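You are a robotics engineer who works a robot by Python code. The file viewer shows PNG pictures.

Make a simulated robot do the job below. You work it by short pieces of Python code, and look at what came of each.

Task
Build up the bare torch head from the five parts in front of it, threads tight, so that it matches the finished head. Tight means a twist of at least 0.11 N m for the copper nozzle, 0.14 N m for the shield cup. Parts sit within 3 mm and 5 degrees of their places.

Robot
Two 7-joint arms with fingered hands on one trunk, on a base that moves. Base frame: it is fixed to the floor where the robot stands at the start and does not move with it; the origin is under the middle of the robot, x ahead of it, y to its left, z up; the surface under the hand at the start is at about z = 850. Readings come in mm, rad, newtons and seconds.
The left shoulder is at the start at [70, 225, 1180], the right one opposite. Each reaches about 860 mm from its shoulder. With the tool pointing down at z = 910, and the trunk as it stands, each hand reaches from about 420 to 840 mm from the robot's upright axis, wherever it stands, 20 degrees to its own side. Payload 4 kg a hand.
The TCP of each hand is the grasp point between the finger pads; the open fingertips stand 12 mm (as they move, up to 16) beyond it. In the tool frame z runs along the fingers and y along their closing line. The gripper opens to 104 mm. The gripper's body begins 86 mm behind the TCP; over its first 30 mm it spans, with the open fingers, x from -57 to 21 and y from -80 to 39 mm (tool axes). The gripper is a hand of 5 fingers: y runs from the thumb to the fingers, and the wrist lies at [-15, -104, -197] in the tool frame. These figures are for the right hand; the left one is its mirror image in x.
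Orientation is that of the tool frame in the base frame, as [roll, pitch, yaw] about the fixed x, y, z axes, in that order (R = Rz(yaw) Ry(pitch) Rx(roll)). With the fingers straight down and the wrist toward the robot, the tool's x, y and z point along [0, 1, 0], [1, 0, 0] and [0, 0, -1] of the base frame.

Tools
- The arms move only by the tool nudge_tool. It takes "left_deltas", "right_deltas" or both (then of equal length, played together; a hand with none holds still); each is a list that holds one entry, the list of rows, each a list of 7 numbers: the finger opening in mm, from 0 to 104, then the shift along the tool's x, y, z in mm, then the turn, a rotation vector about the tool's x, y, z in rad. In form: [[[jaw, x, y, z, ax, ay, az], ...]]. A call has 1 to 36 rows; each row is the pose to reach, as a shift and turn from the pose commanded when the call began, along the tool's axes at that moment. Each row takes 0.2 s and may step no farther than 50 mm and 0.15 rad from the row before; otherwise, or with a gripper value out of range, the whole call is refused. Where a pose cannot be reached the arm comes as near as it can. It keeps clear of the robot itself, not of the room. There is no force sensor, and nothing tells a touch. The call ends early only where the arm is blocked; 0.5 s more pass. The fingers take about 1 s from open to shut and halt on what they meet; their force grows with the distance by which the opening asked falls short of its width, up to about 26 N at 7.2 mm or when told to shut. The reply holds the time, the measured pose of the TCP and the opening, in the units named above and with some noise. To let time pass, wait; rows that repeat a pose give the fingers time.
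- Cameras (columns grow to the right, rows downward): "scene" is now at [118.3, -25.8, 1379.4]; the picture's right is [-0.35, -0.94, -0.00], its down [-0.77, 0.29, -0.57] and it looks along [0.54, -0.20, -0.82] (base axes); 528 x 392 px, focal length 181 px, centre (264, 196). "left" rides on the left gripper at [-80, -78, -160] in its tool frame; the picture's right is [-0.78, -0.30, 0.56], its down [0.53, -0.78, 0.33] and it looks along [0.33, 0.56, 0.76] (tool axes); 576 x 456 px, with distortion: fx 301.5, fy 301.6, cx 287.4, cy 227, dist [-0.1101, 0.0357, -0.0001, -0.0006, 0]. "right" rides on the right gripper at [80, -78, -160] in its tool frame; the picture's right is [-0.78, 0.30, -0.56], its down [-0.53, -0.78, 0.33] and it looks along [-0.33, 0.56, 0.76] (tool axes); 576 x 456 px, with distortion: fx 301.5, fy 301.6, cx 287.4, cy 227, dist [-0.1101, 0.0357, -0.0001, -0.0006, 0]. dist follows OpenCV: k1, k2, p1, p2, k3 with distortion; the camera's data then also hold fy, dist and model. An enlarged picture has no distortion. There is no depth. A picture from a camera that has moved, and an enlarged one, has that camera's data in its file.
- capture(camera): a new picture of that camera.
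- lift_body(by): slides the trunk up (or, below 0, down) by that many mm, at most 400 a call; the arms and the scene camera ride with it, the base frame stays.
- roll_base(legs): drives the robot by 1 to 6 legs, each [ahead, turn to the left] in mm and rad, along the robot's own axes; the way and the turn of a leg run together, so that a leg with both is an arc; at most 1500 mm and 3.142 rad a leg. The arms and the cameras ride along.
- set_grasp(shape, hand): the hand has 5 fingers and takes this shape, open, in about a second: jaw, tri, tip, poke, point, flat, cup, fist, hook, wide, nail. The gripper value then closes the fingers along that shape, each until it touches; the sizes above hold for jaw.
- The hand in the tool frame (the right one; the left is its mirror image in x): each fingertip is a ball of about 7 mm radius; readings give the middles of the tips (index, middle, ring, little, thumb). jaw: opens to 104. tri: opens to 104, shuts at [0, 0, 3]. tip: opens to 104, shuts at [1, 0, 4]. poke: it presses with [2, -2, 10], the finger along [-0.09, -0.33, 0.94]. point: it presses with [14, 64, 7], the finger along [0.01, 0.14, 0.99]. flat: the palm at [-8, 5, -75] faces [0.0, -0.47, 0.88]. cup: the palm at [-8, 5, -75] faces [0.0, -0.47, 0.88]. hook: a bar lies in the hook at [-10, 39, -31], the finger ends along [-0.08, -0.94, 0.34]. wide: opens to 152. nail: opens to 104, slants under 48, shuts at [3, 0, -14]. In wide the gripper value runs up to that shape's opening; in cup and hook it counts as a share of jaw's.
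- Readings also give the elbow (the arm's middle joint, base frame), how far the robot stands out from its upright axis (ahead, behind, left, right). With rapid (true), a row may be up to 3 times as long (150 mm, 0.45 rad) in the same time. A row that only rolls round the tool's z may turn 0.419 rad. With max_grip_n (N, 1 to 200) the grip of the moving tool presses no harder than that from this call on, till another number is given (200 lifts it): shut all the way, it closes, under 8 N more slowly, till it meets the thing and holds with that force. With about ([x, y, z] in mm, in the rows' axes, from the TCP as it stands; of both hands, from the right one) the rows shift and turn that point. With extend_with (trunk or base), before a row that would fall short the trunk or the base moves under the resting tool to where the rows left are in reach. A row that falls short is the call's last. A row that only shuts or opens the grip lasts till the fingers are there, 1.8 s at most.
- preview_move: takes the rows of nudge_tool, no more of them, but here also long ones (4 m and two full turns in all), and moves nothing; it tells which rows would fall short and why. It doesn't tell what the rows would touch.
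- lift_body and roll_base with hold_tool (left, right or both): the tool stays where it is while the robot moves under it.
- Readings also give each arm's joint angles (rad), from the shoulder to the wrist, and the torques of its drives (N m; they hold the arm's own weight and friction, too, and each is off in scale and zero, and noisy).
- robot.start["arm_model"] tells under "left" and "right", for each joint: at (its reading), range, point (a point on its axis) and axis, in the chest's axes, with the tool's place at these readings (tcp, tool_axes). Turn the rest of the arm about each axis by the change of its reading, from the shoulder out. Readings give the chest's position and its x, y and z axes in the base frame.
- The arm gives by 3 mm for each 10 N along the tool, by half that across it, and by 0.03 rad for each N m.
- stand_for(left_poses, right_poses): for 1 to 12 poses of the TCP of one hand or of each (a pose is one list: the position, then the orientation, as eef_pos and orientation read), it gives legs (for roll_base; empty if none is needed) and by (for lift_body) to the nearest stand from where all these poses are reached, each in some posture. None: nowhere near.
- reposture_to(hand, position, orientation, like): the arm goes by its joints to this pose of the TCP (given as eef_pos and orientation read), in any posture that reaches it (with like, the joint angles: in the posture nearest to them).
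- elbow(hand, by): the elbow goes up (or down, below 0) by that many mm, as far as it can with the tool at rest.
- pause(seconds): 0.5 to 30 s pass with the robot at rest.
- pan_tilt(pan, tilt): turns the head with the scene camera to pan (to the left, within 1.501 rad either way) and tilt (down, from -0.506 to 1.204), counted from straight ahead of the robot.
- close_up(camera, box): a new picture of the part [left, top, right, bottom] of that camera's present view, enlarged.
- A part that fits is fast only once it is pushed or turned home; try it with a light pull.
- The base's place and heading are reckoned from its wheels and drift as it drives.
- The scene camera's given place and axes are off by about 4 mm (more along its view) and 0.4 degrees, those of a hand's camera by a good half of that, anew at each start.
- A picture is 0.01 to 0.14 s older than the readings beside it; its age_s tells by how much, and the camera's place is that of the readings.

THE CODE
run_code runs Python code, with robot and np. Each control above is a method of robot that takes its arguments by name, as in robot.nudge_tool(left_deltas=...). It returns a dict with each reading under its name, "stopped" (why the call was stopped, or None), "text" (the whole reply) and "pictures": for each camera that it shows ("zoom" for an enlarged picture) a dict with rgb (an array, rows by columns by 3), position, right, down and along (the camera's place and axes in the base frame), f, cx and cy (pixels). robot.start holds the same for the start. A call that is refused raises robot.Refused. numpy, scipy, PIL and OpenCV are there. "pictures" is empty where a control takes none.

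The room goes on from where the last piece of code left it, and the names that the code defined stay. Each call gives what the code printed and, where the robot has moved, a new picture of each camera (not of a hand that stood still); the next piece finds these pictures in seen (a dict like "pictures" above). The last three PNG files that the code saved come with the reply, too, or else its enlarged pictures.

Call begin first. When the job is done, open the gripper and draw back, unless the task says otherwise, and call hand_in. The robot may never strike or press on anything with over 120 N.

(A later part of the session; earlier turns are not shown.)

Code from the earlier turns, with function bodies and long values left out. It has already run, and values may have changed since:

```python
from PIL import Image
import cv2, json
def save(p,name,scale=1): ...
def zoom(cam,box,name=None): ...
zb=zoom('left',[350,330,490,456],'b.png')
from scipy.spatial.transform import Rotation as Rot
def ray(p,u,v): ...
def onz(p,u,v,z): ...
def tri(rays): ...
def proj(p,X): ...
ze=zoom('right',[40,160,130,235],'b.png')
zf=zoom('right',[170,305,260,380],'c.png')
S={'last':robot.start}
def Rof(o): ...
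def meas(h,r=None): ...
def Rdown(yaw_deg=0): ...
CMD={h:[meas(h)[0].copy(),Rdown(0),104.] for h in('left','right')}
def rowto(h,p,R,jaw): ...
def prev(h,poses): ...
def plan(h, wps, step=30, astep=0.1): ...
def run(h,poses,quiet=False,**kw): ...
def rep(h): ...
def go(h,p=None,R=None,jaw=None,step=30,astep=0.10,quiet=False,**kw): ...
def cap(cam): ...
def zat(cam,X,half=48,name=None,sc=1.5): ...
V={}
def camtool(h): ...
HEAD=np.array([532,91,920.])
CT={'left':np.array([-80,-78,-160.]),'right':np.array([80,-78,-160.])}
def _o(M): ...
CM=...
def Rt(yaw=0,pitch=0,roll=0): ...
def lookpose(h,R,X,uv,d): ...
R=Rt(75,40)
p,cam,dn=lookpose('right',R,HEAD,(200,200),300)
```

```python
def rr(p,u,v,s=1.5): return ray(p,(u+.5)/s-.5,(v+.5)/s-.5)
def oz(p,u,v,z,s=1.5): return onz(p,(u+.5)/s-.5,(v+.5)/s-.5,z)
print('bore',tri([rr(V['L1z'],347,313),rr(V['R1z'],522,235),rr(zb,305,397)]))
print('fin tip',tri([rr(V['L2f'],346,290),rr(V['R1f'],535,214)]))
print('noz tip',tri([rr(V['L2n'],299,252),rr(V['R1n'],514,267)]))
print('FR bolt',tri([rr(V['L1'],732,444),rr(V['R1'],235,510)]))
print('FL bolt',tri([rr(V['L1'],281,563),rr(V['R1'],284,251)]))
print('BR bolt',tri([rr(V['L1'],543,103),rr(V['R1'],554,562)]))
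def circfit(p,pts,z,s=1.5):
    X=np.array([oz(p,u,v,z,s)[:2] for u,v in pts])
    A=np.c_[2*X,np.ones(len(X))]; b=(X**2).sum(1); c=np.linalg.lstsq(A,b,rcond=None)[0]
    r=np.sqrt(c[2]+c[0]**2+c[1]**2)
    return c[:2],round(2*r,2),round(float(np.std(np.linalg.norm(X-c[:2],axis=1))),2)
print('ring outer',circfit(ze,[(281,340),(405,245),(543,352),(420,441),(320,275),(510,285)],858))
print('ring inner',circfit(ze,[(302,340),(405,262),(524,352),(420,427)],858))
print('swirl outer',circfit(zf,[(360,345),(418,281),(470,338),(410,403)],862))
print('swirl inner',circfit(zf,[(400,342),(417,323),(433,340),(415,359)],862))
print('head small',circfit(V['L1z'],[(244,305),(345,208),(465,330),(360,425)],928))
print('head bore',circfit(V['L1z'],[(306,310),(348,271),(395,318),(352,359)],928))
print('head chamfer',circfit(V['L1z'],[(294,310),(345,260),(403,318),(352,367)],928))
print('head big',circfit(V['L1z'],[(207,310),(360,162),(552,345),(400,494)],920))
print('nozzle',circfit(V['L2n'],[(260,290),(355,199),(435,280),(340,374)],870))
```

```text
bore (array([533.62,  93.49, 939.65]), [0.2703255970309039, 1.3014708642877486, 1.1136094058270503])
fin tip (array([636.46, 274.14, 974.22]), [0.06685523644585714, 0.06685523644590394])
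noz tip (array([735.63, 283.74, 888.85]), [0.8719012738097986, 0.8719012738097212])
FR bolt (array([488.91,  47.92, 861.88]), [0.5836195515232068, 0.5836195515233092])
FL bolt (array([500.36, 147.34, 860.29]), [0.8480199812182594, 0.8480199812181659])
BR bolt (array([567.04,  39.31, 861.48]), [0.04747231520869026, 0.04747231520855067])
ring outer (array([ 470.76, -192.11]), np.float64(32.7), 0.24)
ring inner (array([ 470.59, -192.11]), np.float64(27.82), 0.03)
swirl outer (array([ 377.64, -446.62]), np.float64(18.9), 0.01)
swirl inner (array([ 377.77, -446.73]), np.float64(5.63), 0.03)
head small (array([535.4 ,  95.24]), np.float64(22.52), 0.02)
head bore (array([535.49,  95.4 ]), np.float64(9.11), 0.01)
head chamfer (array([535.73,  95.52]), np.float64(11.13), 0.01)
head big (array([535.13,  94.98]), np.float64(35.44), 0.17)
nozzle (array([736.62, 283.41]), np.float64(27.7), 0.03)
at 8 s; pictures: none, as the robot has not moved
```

```python
from scipy.optimize import least_squares
AM=robot.start['arm_model']
def fk(h,q,chest=None):
    m=AM[h]; chest=np.array(S['last']['chest position']) if chest is None else chest
    R=np.eye(3); t=np.zeros(3); pts=[]
    for i in range(7):
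        a=np.array(m['axis'][i]); a=a/np.linalg.norm(a); p=np.array(m['point'][i])
        pts.append(R@p+t+chest)
        Ri=Rot.from_rotvec(a*(q[i]-m['at'][i])).as_matrix()
        t=t+R@(p-Ri@p); R=R@Ri
    return R@np.array(m['tcp'])+t+chest, R@np.array(m['tool_axes']).T, np.array(pts)
for h in('left','right'):
    p,R,pts=fk(h,S['last'][h+'_joint angles']); print(p,meas(h)[0],Rot.from_matrix(R@meas(h)[1].T).as_rotvec()*1000,pts[3])
def ik(h,p,R,q0,w=0.02,qref=None):
    rg=np.array(AM[h]['range']); qref=np.array(q0 if qref is None else qref)
    def f(q):
        pp,RR,_=fk(h,q); return np.r_[(pp-p)/10,Rot.from_matrix(RR@R.T).as_rotvec()*20,w*(q-qref)]
    s=least_squares(f,np.clip(q0,rg[:,0]+.03,rg[:,1]-.03),bounds=(rg[:,0]+.02,rg[:,1]-.02))
    return s.x,np.linalg.norm(s.fun[:6]),np.min(np.r_[s.x-rg[:,0],rg[:,1]-s.x])
def overlay(p,axis,circles,name=None,sc=1.5,im=None,col=(0,255,255),tilt=None):
    if im is None: im=np.array(Image.fromarray(p['rgb']).resize((int(p['rgb'].shape[1]*sc),int(p['rgb'].shape[0]*sc)),Image.LANCZOS))
    th=np.linspace(0,2*np.pi,49)
    for d,z in circles:
        X=np.c_[axis[0]+d/2*np.cos(th),axis[1]+d/2*np.sin(th),z+0*th]
        uv=(proj(p,X)+.5)*sc-.5
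        for a in uv: cv2.circle(im,(int(a[0]*16),int(a[1]*16)),16,col,-1,cv2.LINE_AA,4)
    if name: Image.fromarray(im).save(name)
    return im
def axisz(p,u,v,xy,s=1.5):
    # closest point of a pixel ray to the vertical through xy
    o,d=rr(p,u,v,s); t=((np.array(xy)-o[:2])@d[:2])/(d[:2]@d[:2]); X=o+t*d
    return round(X[2],1),round(float(np.cross(d[:2]/np.linalg.norm(d[:2]),X[:2]-xy)),2)
hc=oz(V['R1z'],522,235,939.6); print(hc)
overlay(V['R1z'],hc,[(8.75,939.6),(21.6,939),(21.6,931.6),(34,931.6),(34,921.6),(40,921.6),(40,890)],'a.png')
nc=oz(V['R1n'],514,267,888.9); print(nc)
overlay(V['R1n'],nc,[(8,888.9),(26.5,873),(26.5,851)],'b.png')
fc=oz(V['R1f'],535,214,974.2); print(fc)
overlay(V['R1f'],fc,[(8,974.2),(24,969),(18,969),(40,948),(40,922),(40,890)],'c.png')
```

```text
[ 648.25  292.14 1081.05] [ 647.7  291.5 1080.4] [-0.13  1.08  1.09] [ 312.11  443.67 1123.02]
[ 539.58  -99.07 1057.63] [ 539.3  -99.5 1058.9] [-1.12 -0.04 -0.39] [ 252.81 -492.29 1244.47]
[534.64  92.64 939.6 ]
[734.48 283.51 888.9 ]
[636.43 274.21 974.2 ]
at 8 s; pictures: a.png, b.png, c.png
```

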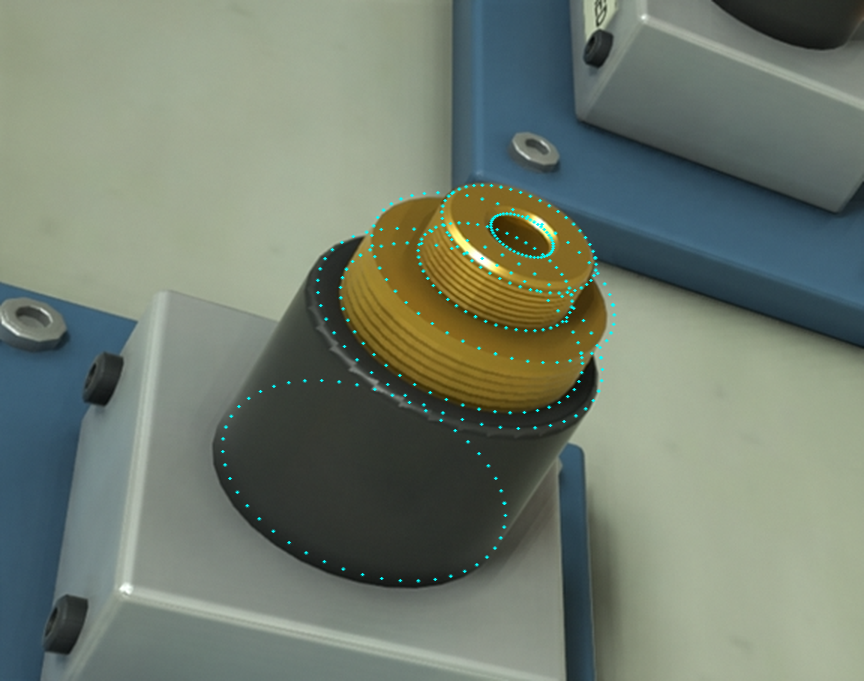

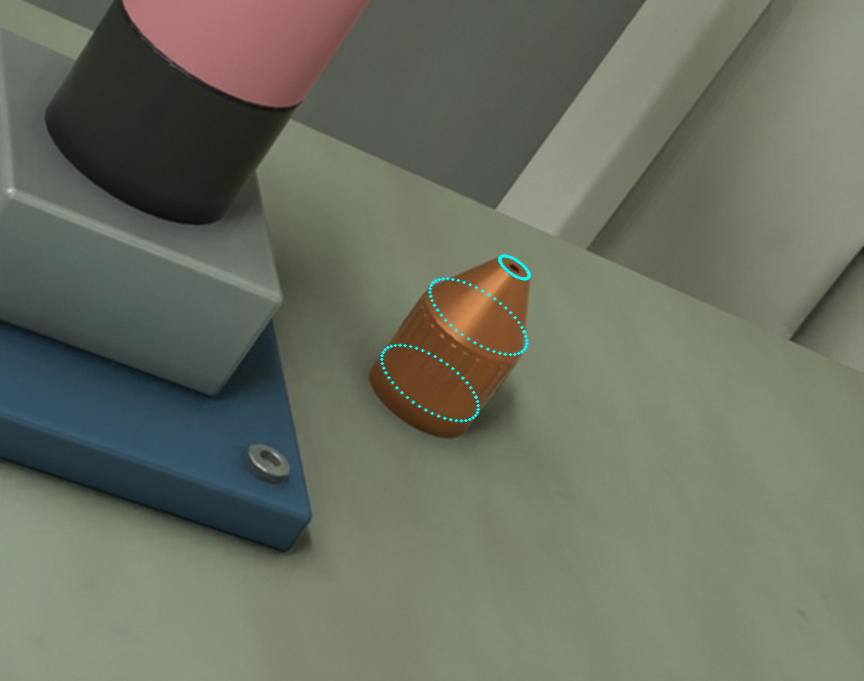

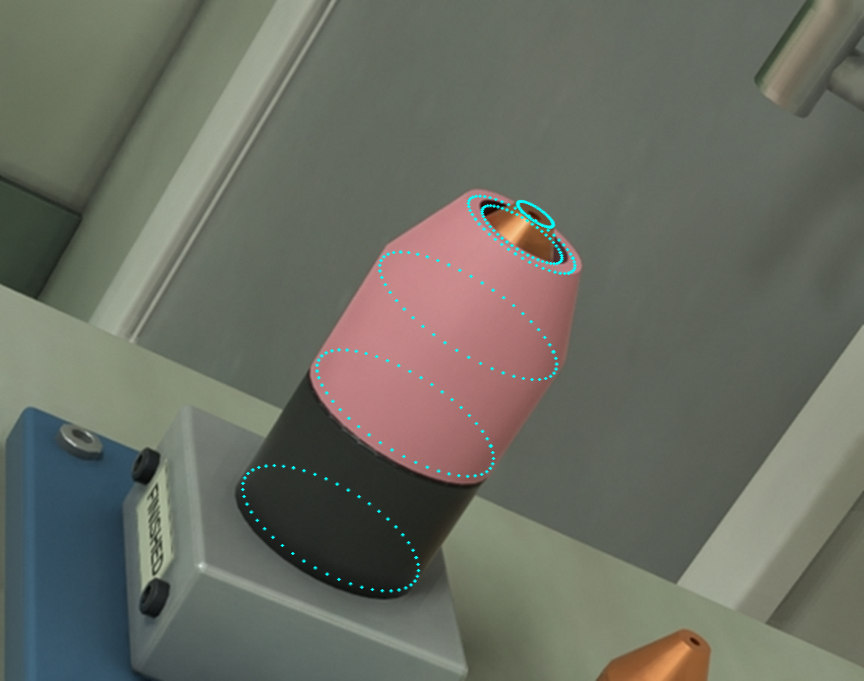

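```python
A=[];B=[];C=[]
for i in range(8):
    r=robot.pause(seconds=0.5); S['last']=r
    p=cap('left')
    A.append(np.r_[r['left_eef_pos'],np.array(r['left_orientation'])*1000]); B.append(np.r_[p['position'],p['along']*1000]); C.append(r['left_joint torques'])
print(np.array(A));print(np.array(B));print(np.array(C))
rng=np.random.default_rng(0)
def postures(h,p,R,n=25):
    rg=np.array(AM[h]['range']); out=[]
    for i in range(n):
        q0=rng.uniform(rg[:,0],rg[:,1]); q,e,m=ik(h,p,R,q0,w=0.01,qref=rg.mean(1))
        if e<0.1 and not any(np.linalg.norm(q-o[0])<0.2 for o in out): out.append((q,m,fk(h,q)[2][3]))
    return sorted(out,key=lambda o:-o[1])
R=Rt(75,40); p,cam,dn=lookpose('right',R,HEAD,(200,200),300)
for o in postures('right',p,R): print(o)
print()
for o in postures('right',np.array([534,93,980]),Rt(45,0)): print(o)
```

```text
[[ 647.7  291.5 1080.3 3140.    -1.  1571. ]
 [ 647.7  291.5 1080.3 3140.    -1.  1571. ]
 [ 647.7  291.5 1080.3 3140.    -1.  1571. ]
 [ 647.7  291.6 1080.3 3140.    -1.  1571. ]
 [ 647.7  291.5 1080.3 3140.    -1.  1571. ]
 [ 647.7  291.5 1080.3 3140.    -1.  1571. ]
 [ 647.7  291.6 1080.3 3140.    -1.  1571. ]
 [ 647.7  291.5 1080.3 3140.    -1.  1571. ]]
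[[ 570.1  209.2 1241.   556.4  334.7 -760.6]
 [ 570.1  209.2 1241.   556.3  334.7 -760.6]
 [ 570.1  209.2 1241.   556.3  334.7 -760.6]
 [ 570.1  209.2 1241.   556.3  334.7 -760.6]
 [ 570.1  209.2 1241.   556.3  334.7 -760.6]
 [ 570.1  209.2 1241.   556.3  334.7 -760.6]
 [ 570.1  209.2 1241.   556.3  334.7 -760.6]
 [ 570.1  209.2 1241.   556.3  334.7 -760.6]]
[[17.31  2.91  6.4   1.87 -0.42  0.79  0.11]
 [17.5   2.96  6.48  1.9  -0.43  0.8   0.11]
 [17.5   3.08  6.31  1.9  -0.43  0.8   0.11]
 [17.44  3.    6.41  1.84 -0.42  0.78  0.12]
 [17.39  2.97  6.48  1.91 -0.42  0.79  0.12]
 [17.3   2.96  6.4   1.82 -0.41  0.79  0.12]
 [17.49  3.12  6.57  1.77 -0.43  0.77  0.11]
 [17.43  2.97  6.51  1.72 -0.42  0.8   0.1 ]]
(array([ 1.29,  0.81, -1.63,  1.59, -0.21,  0.48,  1.45]), np.float64(0.9263561520889074), array([ 302.61, -448.8 , 1111.3 ]))
(array([ 0.53,  0.36, -0.33,  1.59,  1.6 , -1.13, -0.98]), np.float64(0.7635879410221366), array([ 244.6 , -334.94,  922.52]))
(array([ 1.52,  0.77, -1.97,  1.59, -2.84, -0.49, -2.08]), np.float64(0.020000000000000462), array([ 319.37, -440.43, 1160.07]))

(array([ 1.71,  0.26, -1.75,  1.65, -1.88,  0.9 , -2.37]), np.float64(0.6341878010037894), array([ 391.73, -288.41, 1222.87]))
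(array([ 0.97,  0.03, -0.83,  1.65,  0.66, -1.58,  0.29]), np.float64(0.4226808241004605), array([ 350.6 , -220.75, 1005.47]))
at 12 s; pictures: scene
```

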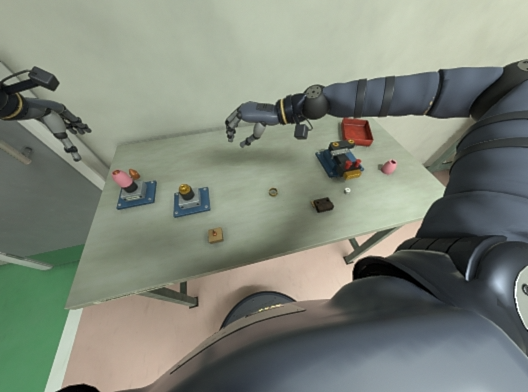

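```python
def run(h,poses,quiet=False,**kw):
    r=None
    for i in range(0,len(poses),36):
        ch=poses[i:i+36]
        rows=[rowto(h,*c) for c in ch]
        r=robot.nudge_tool(**{h+'_deltas':[rows]},**kw); S['last']=r
        CMD[h]=[np.array(ch[-1][0],float),ch[-1][1],ch[-1][2]]
        ex=extra(r)
        if r['stopped'] or 'out of reach' in r['text'] or 'short' in r['text']:
            print('STOPPED',r['stopped']); print(r['text'])
            p,R=meas(h); CMD[h]=[p,R,ch[-1][2]]
            raise RuntimeError('stopped')
        if ex: print('  >>',ex)
    if not quiet: rep(h)
    return r
def extra(r):
    known=('t:','left_','right_','trunk travel','robot x','stands out','chest ','head pan','left joints allow','right joints allow')
    return [l for l in r['text'].split('\n') if l.strip() and not l.startswith(known)]
def repo(h,p,R,like=None):
    o=Rot.from_matrix(R).as_euler('xyz')
    kw={} if like is None else {'like':[float(x) for x in like]}
    r=robot.reposture_to(hand=h,position=[float(x) for x in p],orientation=[float(x) for x in o],**kw); S['last']=r
    CMD[h]=[np.array(p,float),R,CMD[h][2]]; print(r['stopped'],extra(r)); rep(h); print(r[h+'_joint angles'],r[h+'_elbow'])
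QN=np.array([1.2,0.5,-0.85,1.7,0.7,-1.6,0.4])
p=np.array([540,-200,1130.]);R=Rt(30,10)
q,e,m=ik('right',p,R,QN); print(q,e,m,fk('right',q)[2][3])
repo('right',p,R,q)
```

```text
[ 1.09  0.78 -0.47  1.98  1.18 -1.6   0.31] 2.0040360534310937e-05 0.40301271893441415 [ 291.39 -450.15 1084.25]
None []
right t 17.1 pos [ 539.2 -199.3 1130.8] err [-0.8  0.7  0.8] rot err(mrad, base) [ 2.4  -2.15  2.6 ] open 18.3
[1.337, 0.995, -0.869, 1.99, 1.33, -1.325, 0.4] [257.8, -493.0, 1149.6]
at 17 s; pictures: scene, right
```

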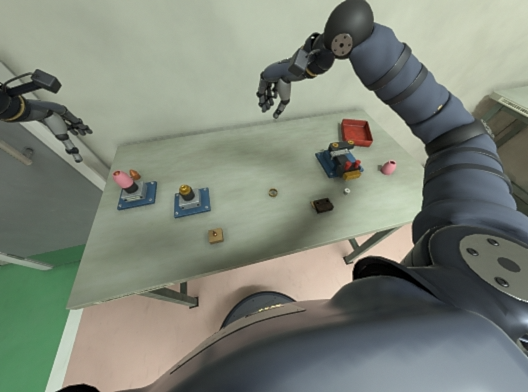

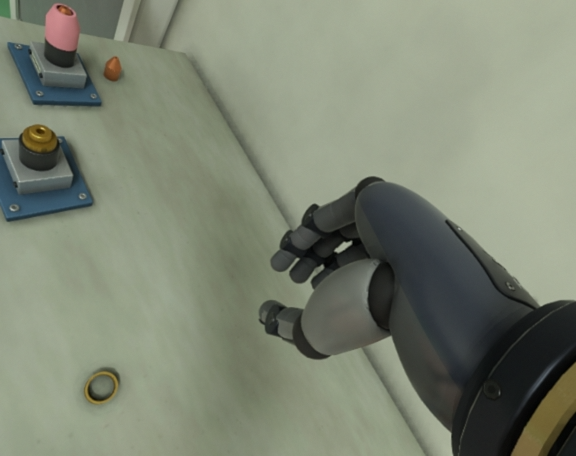

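```python
from scipy import ndimage as ndi
BOLT={'FR':np.array([488.9,47.9,861]),'FL':np.array([500.4,147.3,861]),'BR':np.array([567,39.3,861.]),'BL':np.array([578.5,138.7,861])}
def findbolt(z,X):
    uv=proj(z,X)[0]; d=np.linalg.norm(X-z['position']); 
    th=np.linspace(0,2*np.pi,24,endpoint=False)
    c=proj(z,X+np.c_[4*np.cos(th),4*np.sin(th),0*th]); ea=cv2.contourArea(c.astype(np.float32))
    im=cv2.GaussianBlur(z['rgb'].astype(np.float32),(0,0),0.8)
    blue=(im[...,2]-im[...,0])/(im.sum(2)+30)
    m=blue<0.09
    lab,n=ndi.label(m); best=None
    for i in range(1,n+1):
        mm=lab==i; a=mm.sum()
        if not(0.4*ea<a<2.2*ea): continue
        ys,xs=np.nonzero(mm)
        if xs.min()==0 or ys.min()==0 or xs.max()==m.shape[1]-1 or ys.max()==m.shape[0]-1: continue
        hull=cv2.convexHull(np.c_[xs,ys].astype(np.int32)); M=cv2.moments(hull)
        if M['m00']<0.7*ea or a/M['m00']<0.7: continue
        cc=np.array([M['m10'],M['m01']])/M['m00']
        e=np.linalg.norm(cc-uv)*d/z['f']
        if e<9 and(best is None or e<best[1]): best=(cc,e,M['m00']/ea)
    return best
CAL=[]
def calview(cam):
    p=cap(cam); H,W=p['rgb'].shape[:2]; rec={'cam':cam,'obs':{},'full':p}
    if cam!='scene': rec['cmd']=(CMD[cam][0].copy(),CMD[cam][1].copy()); rec['meas']=meas(cam); rec['q']=S['last'][cam+'_joint angles']; rec['chest']=np.array(S['last']['chest position'])
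    for k,X in BOLT.items():
        u,v=proj(p,X)[0]
        if not(12<u<W-12 and 12<v<H-12): continue
        z=zat(cam,X,48 if cam!='scene' else 40); b=findbolt(z,X)
        if b is not None: rec['obs'][k]=(z,b[0],b[2])
    rec['top']=zat(cam,[534,93,935],48 if cam!='scene' else 40)
    CAL.append(rec); print(cam,{k:(o[1].round(1).tolist(),round(o[2],2)) for k,o in rec['obs'].items()})
    return rec
PL=np.array([534,93,880.])
cands=[(0,0,(400,300),330),(-40,0,(400,250),370),(-75,0,(420,300),340),(30,0,(400,260),380),(0,20,(430,330),330),(-30,-10,(420,350),330),(-60,25,(400,300),360),(-10,0,(330,110),520)]
LP=[]
for yaw,pit,uv,d in cands:
    R=Rt(yaw,pit); p,cam,dn=lookpose('left',R,PL,uv,d); q,e,m=ik('left',p,R,QN)
    print(yaw,pit,p,cam,q,round(e,2),round(m,2)); LP.append((p,R))
```

```text
0 0 [ 534.89  121.13 1036.64] [ 456.89   41.13 1196.64] [ 1.05  0.48 -0.76  2.02  0.66 -1.92  0.93] 0.0 0.08
-40 0 [ 524.78  167.54 1064.08] [ 413.61  156.39 1224.08] [ 1.04  0.72 -0.6   1.95  1.21 -1.62  0.2 ] 0.0 0.39
-75 0 [ 577.52   98.16 1050.33] [ 480.06  152.8  1210.33] [ 1.13  0.41 -0.61  1.48  1.35 -1.67 -0.5 ] 0.0 0.34
30 0 [ 469.4   106.74 1076.33] [ 441.85   -1.54 1236.33] [ 1.73  0.53 -1.43  2.11  1.21 -1.99  1.96] 0.0 0.02
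0 20 [ 511.15  130.82 1046.77] [ 383.13   50.82 1170.45] [ 0.88  0.58 -0.77  2.34  0.33 -1.82  0.97] 0.0 0.17
-30 -10 [ 609.6    73.36 1032.47] [ 527.13   28.6  1203.58] [ 1.22  0.32 -0.81  1.47  0.94 -1.68  0.3 ] 0.0 0.32
-60 25 [ 512.32  177.37 1045.47] [ 373.88  257.15 1157.52] [ 0.54  0.63 -0.07  1.99  1.43 -1.41 -0.42] 0.0 0.53
-10 0 [ 237.94  218.94 1062.24] [ 147.24  153.7  1222.24] [ 1.01  1.09 -0.26  2.49  1.82 -1.99  1.05] 9.7 0.02
at 17 s; pictures: none, as the robot has not moved
```

```python
go('left',[600,200,1080],Rt(0,0),jaw=30)
for i in [0,4,5,2,1,6]:
    p,R=LP[i]; go('left',p,R); S['last']=robot.pause(seconds=0.5); calview('left')
def montage(ims,name,cols=3,sc=0.6):
    ims=[cv2.resize(i,None,fx=sc,fy=sc,interpolation=cv2.INTER_AREA) for i in ims]
    H=max(i.shape[0] for i in ims);W=max(i.shape[1] for i in ims); rows=(len(ims)+cols-1)//cols
    M=np.zeros((rows*H,cols*W,3),np.uint8)
    for k,i in enumerate(ims): M[k//cols*H:k//cols*H+i.shape[0],k%cols*W:k%cols*W+i.shape[1]]=i
    Image.fromarray(M).save(name)
def boltcrops(recs):
    out=[]
    for rec in recs:
        for k,(z,c,a) in rec['obs'].items():
            im=cv2.getRectSubPix(z['rgb'],(100,100),(float(c[0]),float(c[1]))); cv2.circle(im,(50,50),1,(255,0,0),-1); out.append(im)
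    return out
montage(boltcrops(CAL),'a.png',8,1)
```

```text
left t 18.5 pos [ 599.1  201.3 1080.4] err [-0.9  1.3  0.4] rot err(mrad, base) [ 1.   -1.59  0.2 ] open 32.8
left t 19.8 pos [ 533.9  120.  1037.7] err [-0.99 -1.13  1.06] rot err(mrad, base) [ 2.   -3.59  2.2 ] open 28.3
left {'FR': ([265.7, 222.1], 1.59), 'FL': ([275.1, 222.6], 1.65), 'BR': ([271.0, 225.0], 1.63), 'BL': ([273.1, 223.1], 1.7)}
left t 21.6 pos [ 509.5  130.  1046.4] err [-1.65 -0.82 -0.37] rot err(mrad, base) [ 0.   -0.53  1.2 ] open 28.3
left {'FR': ([279.5, 215.7], 1.61), 'FL': ([278.2, 219.3], 1.68), 'BR': ([271.3, 211.6], 1.71), 'BL': ([280.6, 212.8], 1.94)}
left t 24.3 pos [ 607.3   72.8 1033.4] err [-2.3  -0.56  0.93] rot err(mrad, base) [ 0.9  -0.45 -2.2 ] open 28.3
left {'FR': ([266.5, 225.4], 1.77), 'FL': ([270.3, 226.1], 1.77), 'BR': ([264.0, 221.1], 1.6), 'BL': ([270.1, 219.6], 1.66)}
left t 27.0 pos [ 575.4   97.3 1050.8] err [-2.12 -0.86  0.47] rot err(mrad, base) [-1.73 -3.57  1.2 ] open 28.3
left {'FR': ([268.6, 228.4], 1.7), 'FL': ([274.9, 221.8], 1.62), 'BR': ([269.6, 225.1], 1.67), 'BL': ([270.8, 214.9], 1.62)}
left t 29.2 pos [ 522.3  167.3 1063.6] err [-2.48 -0.24 -0.48] rot err(mrad, base) [-3.07 -2.12  4.34] open 28.3
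left {'FR': ([270.8, 217.4], 1.67), 'FL': ([277.3, 208.8], 1.61), 'BR': ([274.4, 216.1], 1.68), 'BL': ([276.2, 211.2], 1.69)}
left t 31.4 pos [ 510.3  177.5 1045.8] err [-2.02  0.13  0.33] rot err(mrad, base) [-2.96  0.59  8.4 ] open 28.3
left {'FR': ([274.1, 225.8], 1.86), 'FL': ([277.6, 220.6], 1.7), 'BL': ([279.0, 218.6], 1.83)}
at 32 s; pictures: scene, left, a.png
```

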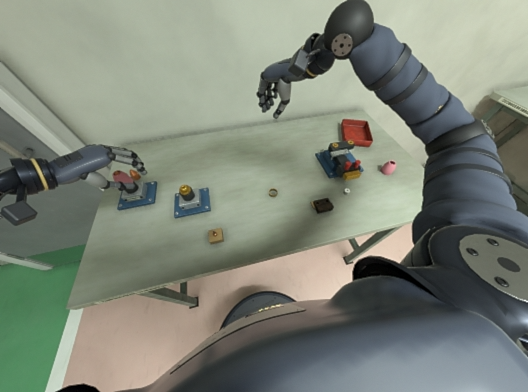

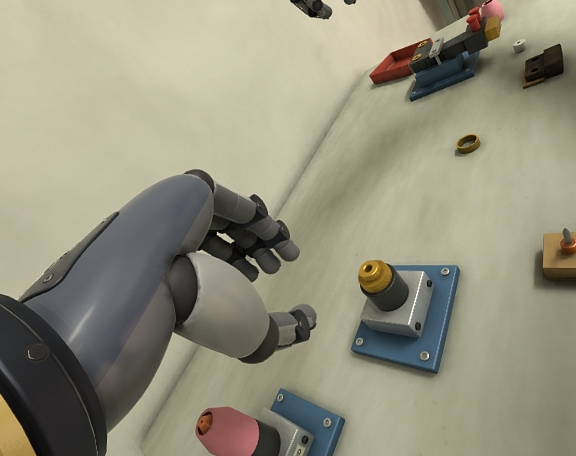

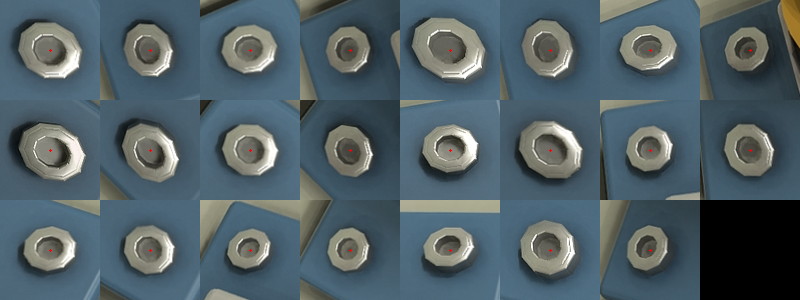

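```python
V['Le1']=zat('left',[378,38,880],48,'a.png')
go('left',[540,330,1100],Rt(-30,0))
cands=[(20,0,(170,260),380),(45,0,(170,280),340),(75,0,(150,300),340),(100,0,(150,280),360),(45,20,(150,330),320),(75,30,(170,260),350),(60,-10,(150,350),340)]
RP=[]
for yaw,pit,uv,d in cands:
    R=Rt(yaw,pit); p,cam,dn=lookpose('right',R,PL,uv,d); q,e,m=ik('right',p,R,QN)
    print(yaw,pit,p,cam,q,round(e,2),round(m,2)); RP.append((p,R))
```

```text
left t 33.7 pos [ 538.6  329.3 1098.9] err [-1.4 -0.7 -1.1] rot err(mrad, base) [-4.4  -1.61 -2.19] open 28.3
20 0 [ 506.75   31.21 1077.58] [ 406.09   79.71 1237.58] [ 1.21  0.15 -0.88  1.88  0.73 -1.91  0.85] 0.0 0.1
45 0 [ 551.37   52.16 1044.26] [ 439.65   53.57 1204.26] [ 1.18  0.18 -0.88  1.65  0.91 -1.57  0.34] 0.0 0.44
75 0 [ 581.81   88.59 1051.13] [ 484.34   33.95 1211.13] [ 1.25  0.02 -0.78  1.24  1.16 -1.53 -0.35] 0.0 0.42
100 0 [ 591.97   89.52 1067.39] [ 526.73   -1.18 1227.39] [ 1.37 -0.13 -0.65  0.85  1.28 -1.7  -0.92] 0.0 0.27
45 20 [ 544.99   54.31 1036.68] [ 397.89   20.36 1160.35] [ 0.99  0.33 -0.87  1.93  0.72 -1.25  0.41] 0.0 0.59
75 30 [ 553.28  -32.9  1008.21] [ 437.81 -154.72 1107.78] [ 0.71  0.38 -0.41  1.7   1.43 -1.25 -0.65] 0.0 0.75
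60 -10 [ 592.7   148.87 1042.83] [ 498.91  146.41 1213.94] [ 1.38 -0.22 -0.86  0.92  0.97 -1.53 -0.11] 0.0 0.18
at 34 s; pictures: scene, left, a.png
```

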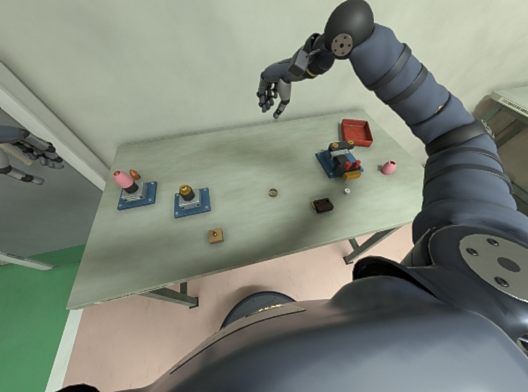

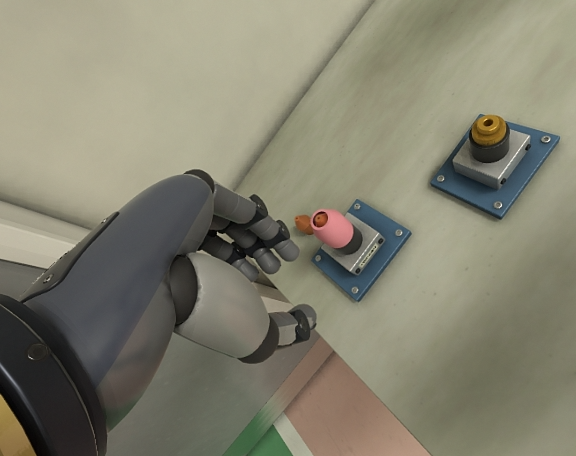

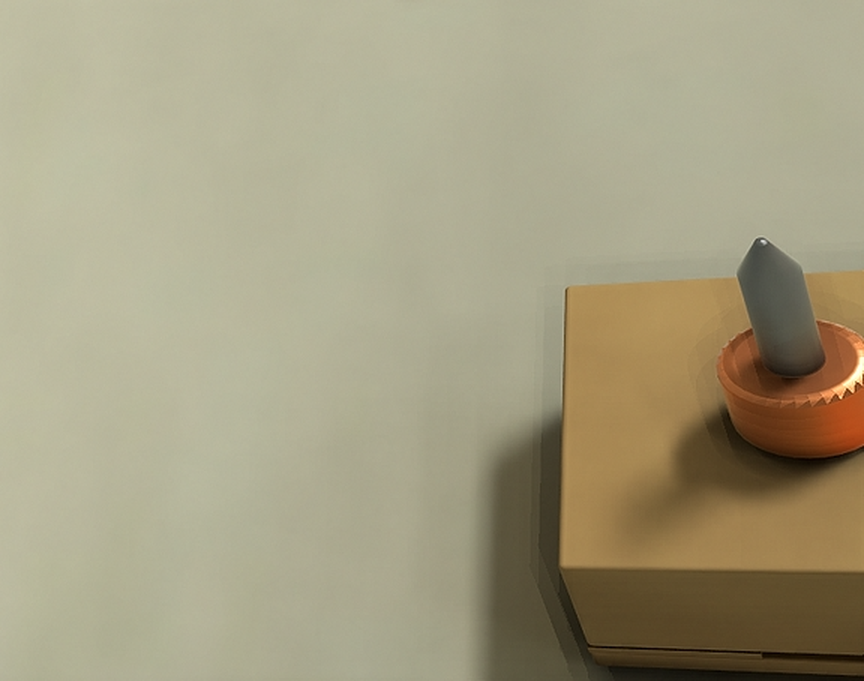

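```python
calview('left')
n0=len(CAL)
for i in [4,0,1,6,2,3]:
    p,R=RP[i]; go('right',p,R); S['last']=robot.pause(seconds=0.5); calview('right')
go('right',[560,0,1080],Rt(80,15))
p,R=RP[5]; go('right',p,R); S['last']=robot.pause(seconds=0.5); calview('right')
montage(boltcrops(CAL[n0:]),'a.png',8,1)
print(S['last']['right_joint angles'])
```

```text
left {'FR': ([389.7, 218.3], 1.8), 'FL': ([277.6, 212.3], 1.68), 'BL': ([271.6, 218.7], 1.76)}
right t 36.2 pos [ 544.8   54.5 1037.9] err [-0.19  0.19  1.22] rot err(mrad, base) [1.08 0.34 0.81] open 18.3
right {'FR': ([308.1, 229.4], 1.52), 'FL': ([311.8, 238.0], 1.6), 'BR': ([307.0, 230.0], 1.59)}
right t 38.3 pos [ 506.5   32.5 1078.5] err [-0.25  1.29  0.92] rot err(mrad, base) [-3.22 -2.86 -4.86] open 18.3
right {'FR': ([311.9, 231.7], 1.51), 'FL': ([314.9, 239.9], 1.53), 'BR': ([303.9, 232.8], 1.55), 'BL': ([313.2, 247.4], 1.58)}
right t 40.3 pos [ 553.3   52.3 1045. ] err [1.93 0.14 0.74] rot err(mrad, base) [0.28 5.37 1.81] open 18.3
right {'FR': ([300.9, 228.2], 1.5), 'FL': ([297.6, 242.8], 1.55), 'BR': ([294.5, 229.6], 1.54), 'BL': ([298.9, 242.9], 1.58)}
right t 42.7 pos [ 592.5  148.  1042.8] err [-0.2  -0.87 -0.03] rot err(mrad, base) [-3.78 -2.44  1.  ] open 18.3
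right {'FR': ([308.0, 242.2], 1.53), 'FL': ([307.4, 245.6], 1.51), 'BR': ([310.9, 233.9], 1.53), 'BL': ([306.8, 242.7], 1.55)}
right t 44.5 pos [ 582.4   88.3 1051.4] err [ 0.59 -0.29  0.27] rot err(mrad, base) [ 3.02  1.26 -0.8 ] open 18.3
right {'FR': ([306.4, 236.7], 1.5), 'FL': ([301.1, 242.9], 1.56), 'BR': ([303.1, 235.3], 1.53), 'BL': ([303.4, 238.2], 1.58)}
right t 47.1 pos [ 591.6   89.5 1068.5] err [-0.37 -0.02  1.11] rot err(mrad, base) [0.06 3.06 2.06] open 18.3
right {'FR': ([306.3, 233.7], 1.5), 'FL': ([298.0, 240.7], 1.58), 'BR': ([301.8, 228.8], 1.51), 'BL': ([294.1, 234.2], 1.57)}
right t 49.0 pos [ 561.5    0.8 1081.3] err [1.5 0.8 1.3] rot err(mrad, base) [ 2.11  1.66 -0.06] open 18.3
right t 50.2 pos [ 552.5  -32.6 1008.3] err [-0.78  0.3   0.09] rot err(mrad, base) [ 0.7  -1.22  1.21] open 18.3
right {'FR': ([308.4, 228.8], 1.7), 'FL': ([301.3, 240.1], 1.83), 'BR': ([306.6, 225.5], 1.73)}
[0.935, 0.658, -0.841, 1.702, 1.735, -0.899, -0.658]
at 51 s; pictures: scene, right, a.png
```

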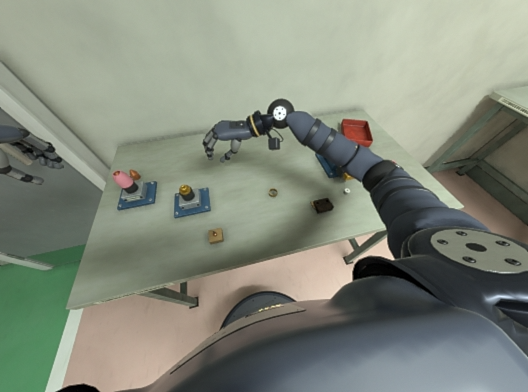

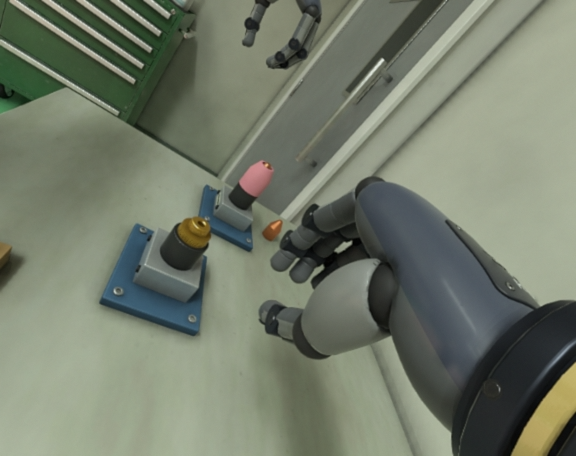

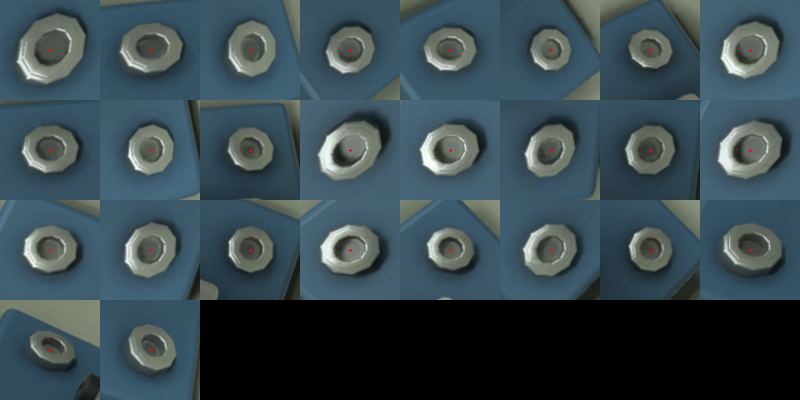

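```python
BK=['FR','FL','BR','BL']
def campose(rec,src):
    h=rec['cam']
    if src=='cam':
        p=rec['full']; return np.array(p['position']),_o(np.stack([p['right'],p['down'],p['along']],1))
    if src=='fk': t,R,_=fk(h,rec['q'],np.array([0,0,1180.]))
    else: t,R=rec[src]
    return t+R@CT[h],R@CM[h]
def ba(src,verbose=False):
    def f(x):
        res=[]
        for rec in CAL:
            o=0 if rec['cam']=='left' else 6
            c,M=campose(rec,src); c=c+M@x[o:o+3]; M=M@Rot.from_rotvec(x[o+3:o+6]/1000).as_matrix()
            for k,(z,uv,a) in rec['obs'].items():
                X=M.T@(x[12+3*BK.index(k):15+3*BK.index(k)]-c)
                res+=[X[0]-X[2]*(uv[0]-z['cx'])/z['f'],X[1]-X[2]*(uv[1]-z['cy'])/z['f']]
        return np.r_[res,x[:12]*0.03]
    s=least_squares(f,np.r_[np.zeros(12),np.concatenate([BOLT[k] for k in BK])])
    print(src,'rms',np.sqrt(np.mean(s.fun[:-12]**2)),'\n L',s.x[:6],'R',s.x[6:12],'\n',s.x[12:].reshape(4,3).tolist() if 0 else s.x[12:])
    if verbose: print(s.fun[:-12].reshape(-1,2).T)
    return s.x
for src in('cmd','meas','fk'): ba(src)
xc=ba('cam',True)
for rec in CAL:
    c,M=campose(rec,'cam'); h=rec['cam']; t,R=rec['cmd']; 
    Rc=M@CM[h].T; tc=c-Rc@CT[h]
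    print(h,'cam-implied minus cmd',tc-t,1000*Rot.from_matrix(Rc@R.T).as_rotvec(),' meas-cmd',rec['meas'][0]-t,1000*Rot.from_matrix(rec['meas'][1]@R.T).as_rotvec())
```

```text
cmd rms 0.5954109464420154 
 L [1.52 1.31 4.07 1.13 5.25 2.18] R [-2.98 -3.57  0.47  1.09  6.81 -2.09] 
 [490.6   50.62 862.21 501.88 147.94 862.43 568.06  41.66 862.53 579.23 138.96 862.63]
meas rms 0.67598954349701 
 L [ 6.37  5.83  3.35 11.92 -7.87 -0.95] R [-5.59 -1.68  2.21  1.35  8.3  -2.09] 
 [489.97  49.9  862.26 501.14 146.66 862.06 567.11  41.07 862.04 577.95 137.7  863.25]
fk rms 0.5692510410721378 
 L [  7.11   5.    -0.26  16.04 -15.57   3.62] R [-0.72 -2.51  0.48 -0.92  1.97  5.79] 
 [489.73  49.42 859.49 501.36 147.12 859.44 567.48  40.1  859.59 578.72 137.75 861.29]
cam rms 0.6507021951662353 
 L [ 2.03 -0.77  3.79 -2.45  3.5   4.62] R [ 2.15  1.36  1.66  5.83 -9.54 10.82] 
 [489.52  48.48 861.82 500.77 146.01 862.27 566.78  39.4  862.34 578.4  136.9  861.68]
[[ 0.49  0.45  0.5   0.56 -0.37 -0.23 -0.24 -0.17  1.04  1.05  1.23  1.16 -0.07 -0.03 -0.13 -0.15 -1.01 -1.11 -0.75 -0.97 -0.82 -0.96 -0.72  0.71  0.32  0.2
  -0.89 -0.72 -0.31 -0.81 -1.13 -0.61 -1.16  1.36  1.16  1.66  1.26 -0.33 -0.73 -0.43 -0.61  0.48  0.04  0.1  -0.11  0.4   0.37  0.25  0.57 -0.33  0.35  0.17]
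 [-0.5  -0.49 -0.42 -0.4   0.88  0.66  0.93  1.06 -0.1  -0.2  -0.13 -0.45 -0.68 -0.5  -0.97 -0.55  1.33  1.2   0.96  1.03 -0.84 -0.79 -0.74 -0.23  0.01 -0.05
   0.03  0.05  0.06 -0.43 -0.25 -0.44 -0.2   0.09  0.18  0.15  0.21 -0.45 -0.46 -0.05 -0.55 -0.18  0.17 -0.34 -0.05  0.71  0.39  0.38  0.38  0.33  0.43 -0.16]]
left cam-implied minus cmd [-2.24 -2.3  -0.36] [ 1.84 -0.51 -0.87]  meas-cmd [-0.69 -0.83  1.26] [ 1.   -1.59  0.2 ]
left cam-implied minus cmd [-1.83 -2.88  0.79] [2.51 0.48 1.76]  meas-cmd [-1.35 -0.82 -0.47] [ 1.    0.47 -0.8 ]
left cam-implied minus cmd [-1.15 -1.19  0.88] [ 3.07 -5.1  -0.2 ]  meas-cmd [-0.4  -0.36  0.53] [ 1.26 -1.81 -0.2 ]
left cam-implied minus cmd [-1.44 -1.27 -1.01] [-4.16 -4.99  3.99]  meas-cmd [-1.62 -0.76  0.17] [-4.17 -2.16  3.2 ]
left cam-implied minus cmd [-2.95 -2.51 -1.04] [-2.22 -0.55  2.13]  meas-cmd [-2.28 -0.54 -0.58] [-1.91  0.83  0.34]
left cam-implied minus cmd [-2.1  -0.98 -1.11] [-1.46  1.51  8.2 ]  meas-cmd [-0.42 -2.07  0.63] [-1.37  3.83  7.4 ]
left cam-implied minus cmd [-1.35 -2.07 -1.54] [-1.63 -4.68 -1.81]  meas-cmd [-1.4 -0.7 -1.1] [-4.4  -1.61 -2.19]
right cam-implied minus cmd [ 0.02 -0.74  1.55] [ 1.18 -1.09  0.51]  meas-cmd [-0.09  0.29  1.32] [1.08 0.34 0.81]
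right cam-implied minus cmd [-0.22 -1.56  1.47] [-3.44 -4.8  -1.92]  meas-cmd [0.15 1.09 0.92] [-3.22 -2.86 -2.86]
right cam-implied minus cmd [-0.58 -0.14 -0.79] [ 2.2   2.09 -0.2 ]  meas-cmd [ 1.63 -0.16  0.94] [1.7  2.54 0.81]
right cam-implied minus cmd [ 0.43 -0.7   0.87] [-4.46 -5.51  1.84]  meas-cmd [-0.2  -0.47 -0.13] [-4.78 -4.17  1.  ]
right cam-implied minus cmd [-0.83 -1.32  0.99] [ 1.58  0.69 -2.22]  meas-cmd [0.79 0.01 0.27] [ 2.32  2.48 -2.8 ]
right cam-implied minus cmd [-0.    0.01  0.25] [1.87 2.12 0.37]  meas-cmd [-0.17  0.38  0.91] [0.06 3.06 1.06]
right cam-implied minus cmd [-0.56 -0.27  0.49] [ 0.38 -0.19 -1.11]  meas-cmd [-0.88 -0.2   0.09] [ 0.7  -1.22  1.21]
at 51 s; pictures: none, as the robot has not moved
```

```python
def toolfromcam(h,p):
    M=_o(np.stack([p['right'],p['down'],p['along']],1)); Rc=M@CM[h].T
    return np.array(p['position'])-Rc@CT[h],Rc
def fuse(h,p,cmd,ms,w=(1/3,1/3,1/3),wr=(0.1,0.45,0.45)):
    tc,Rc=toolfromcam(h,p)
    t=w[0]*cmd[0]+w[1]*ms[0]+w[2]*tc
    rv=wr[0]*Rot.from_matrix(cmd[1]@Rc.T).as_rotvec()+wr[1]*Rot.from_matrix(ms[1]@Rc.T).as_rotvec()
    return t,Rot.from_rotvec(rv).as_matrix()@Rc
def ba2(src,prior=0.15):
    def f(x):
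        res=[]
        for rec in CAL:
            o=0 if rec['cam']=='left' else 6
            c,M=campose(rec,src); c=c+M@x[o:o+3]; M=M@Rot.from_rotvec(x[o+3:o+6]/1000).as_matrix()
            for k,(z,uv,a) in rec['obs'].items():
                X=M.T@(x[12+3*BK.index(k):15+3*BK.index(k)]-c)
                res+=[X[0]-X[2]*(uv[0]-z['cx'])/z['f'],X[1]-X[2]*(uv[1]-z['cy'])/z['f']]
        zz=x[14::3]
        return np.r_[res,x[:12]*np.tile([1,1,1,.5,.5,.5],2)*prior,(zz-zz.mean())*3]
    s=least_squares(f,np.r_[np.zeros(12),np.concatenate([BOLT[k] for k in BK])])
    print('rms',np.sqrt(np.mean(s.fun[:-16]**2)).round(3),' L',s.x[:6],'R',s.x[6:12],s.x[12:])
    return s.x
for w,wr in[((1/3,1/3,1/3),(0.1,.45,.45)),((0,.5,.5),(0,.5,.5)),((.5,.25,.25),(1/3,1/3,1/3)),((.5,.25,.25),(0,.5,.5)),((1,0,0),(0,.5,.5)),((.6,.2,.2),(.6,.2,.2))]:
    for rec in CAL: rec['fz']=fuse(rec['cam'],rec['full'],rec['cmd'],rec['meas'],w,wr)
    print(w,wr); ba2('fz')
```

```text
(0.3333333333333333, 0.3333333333333333, 0.3333333333333333) (0.1, 0.45, 0.45)
rms 0.419  L [3.23 1.29 3.83 1.24 1.05 2.22] R [-1.44 -1.2   1.7   2.42 -0.43  2.72] [489.97  49.5  862.25 501.16 146.71 862.27 567.26  40.58 862.27 578.49 137.74 862.28]
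(0, 0.5, 0.5) (0, 0.5, 0.5)
rms 0.453  L [ 3.3   1.48  3.64  1.79 -0.1   1.71] R [-1.5  -0.84  1.71  2.36 -0.99  3.3 ] [489.73  49.14 862.27 500.9  146.36 862.29 567.02  40.22 862.28 578.26 137.39 862.3 ]
(0.5, 0.25, 0.25) (0.3333333333333333, 0.3333333333333333, 0.3333333333333333)
rms 0.42  L [2.79 1.23 3.83 1.1  2.05 2.25] R [-1.56 -1.72  1.43  2.18  0.74  1.92] [490.12  49.78 862.29 501.34 147.03 862.32 567.47  40.84 862.32 578.7  138.06 862.33]
(0.5, 0.25, 0.25) (0, 0.5, 0.5)
rms 0.437  L [3.52 1.17 3.99 0.87 1.27 2.64] R [-1.3  -1.11  1.92  2.67 -0.89  2.85] [490.07  49.61 862.19 501.25 146.77 862.21 567.31  40.69 862.21 578.53 137.81 862.21]
(1, 0, 0) (0, 0.5, 0.5)
rms 0.527  L [ 3.75  0.88  4.35 -0.    2.63  3.54] R [-1.12 -1.39  2.13  2.96 -0.77  2.39] [490.4   50.09 862.12 501.59 147.18 862.12 567.61  41.17 862.14 578.8  138.23 862.12]
(0.6, 0.2, 0.2) (0.6, 0.2, 0.2)
rms 0.448  L [2.24 1.22 3.77 1.13 2.93 2.13] R [-1.72 -2.28  1.08  1.82  2.05  1.08] [490.24  50.01 862.37 501.49 147.32 862.4  567.66  41.05 862.4  578.9  138.34 862.42]
at 51 s; pictures: none, as the robot has not moved
```

```python
for rec in CAL: rec['fz']=fuse(rec['cam'],rec['full'],rec['cmd'],rec['meas'])
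XC=ba2('fz')
MOUNT={'left':XC[:6],'right':XC[6:12]}
for i,k in enumerate(BK): BOLT[k]=XC[12+3*i:15+3*i].copy()
def withpose(h,p,tR):
    t,R=tR; c=t+R@CT[h]; M=R@CM[h]; x=MOUNT[h]
    c=c+M@x[:3]; M=M@Rot.from_rotvec(x[3:]/1000).as_matrix()
    q=dict(p); q.update(position=c,right=M[:,0],down=M[:,1],along=M[:,2],tool=(t,R),hand=h); return q
def fix(h,p):
    if h=='scene': return p
    return withpose(h,p,fuse(h,p,CMD[h],meas(h)))
def settle(): S['last']=robot.pause(seconds=0.5)
def shot(h,X,half=48):
    p=cap(h); u,v=proj(fix(h,p),X)[0]; H,W=p['rgb'].shape[:2]; hw=half; hh=half*H/W
    u=np.clip(u,hw,W-hw); v=np.clip(v,hh,H-hh)
    z=robot.close_up(camera=h,box=[int(round(u-hw)),int(round(v-hh)),int(round(u+hw)),int(round(v+hh))])['pictures']['zoom']
    return fix(h,z)
def rect(p,X0,size=70,ppm=11,up=(0,0,1)):
    # upright virtual camera aimed at X0; ppm pixels per mm at X0
    c=np.array(p['position'],float); a=np.array(X0,float)-c; d=np.linalg.norm(a); a/=d
    r=np.cross(a,up); r/=np.linalg.norm(r); dn=np.cross(a,r)
    N=int(size*ppm); f=d*ppm; q={'position':c,'right':r,'down':dn,'along':a,'f':f,'cx':N/2,'cy':N/2}
    uu,vv=np.meshgrid(np.arange(N),np.arange(N))
    X=c+a*d+((uu-N/2)/ppm).reshape(-1,1)*r+((vv-N/2)/ppm).reshape(-1,1)*dn
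    m=proj(p,X).astype(np.float32).reshape(N,N,2)
    q['rgb']=cv2.remap(p['rgb'],m[...,0],m[...,1],cv2.INTER_CUBIC)
    for k in('tool','hand'):
        if k in p: q[k]=p[k]
    return q
def ov(p,items,name=None):
    # items: (origin, circles[(d,z)], colour[, axis])
    im=p['rgb'].copy(); th=np.linspace(0,2*np.pi,49)
    for it in items:
        o,cs,col=it[:3]; ax=np.array(it[3] if len(it)>3 else(0,0,1.),float); ax/=np.linalg.norm(ax)
        e1=np.cross([0,1,0],ax); e1/=np.linalg.norm(e1); e2=np.cross(ax,e1)
        for d,z in cs:
            X=np.array(o)+z*ax+d/2*(np.outer(np.cos(th),e1)+np.outer(np.sin(th),e2))
            for a in proj(p,X): cv2.circle(im,(int(a[0]*16),int(a[1]*16)),14,col,-1,cv2.LINE_AA,4)
    if name: Image.fromarray(im).save(name)
    return im
def snap(p,rec):
    # shift the camera so that the bolts fall where they should
    res=[]
    for k,(z,uv,a) in rec['obs'].items():
        o,d=ray(withpose(rec['cam'],z,rec['fz']),*uv); v=BOLT[k]-o; res.append(v-d*(v@d))
    q=dict(p); q['position']=p['position']+np.mean(res,0); return q
TOPS=[snap(withpose(rec['cam'],rec['top'],rec['fz']),rec) for rec in CAL]
H0=np.array([np.mean([BOLT[k][0] for k in BK]),np.mean([BOLT[k][1] for k in BK]),940.]); print(H0)
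HP=[(8.75,-1),(10.7,0),(21.6,-1),(21.6,-8),(34,-8),(34,-18),(41,-19),(41,-49)]
ims=[ov(rect(TOPS[i],H0-[0,0,15],60,9),[(H0,HP,(0,255,255))]) for i in(0,3,5,7,12,13)]
montage(ims,'a.png',3,1)
```

```text
rms 0.419  L [3.23 1.29 3.83 1.24 1.05 2.22] R [-1.44 -1.2   1.7   2.42 -0.43  2.72] [489.97  49.5  862.25 501.16 146.71 862.27 567.26  40.58 862.27 578.49 137.74 862.28]
[534.22  93.63 940.  ]
at 51 s; pictures: a.png
```

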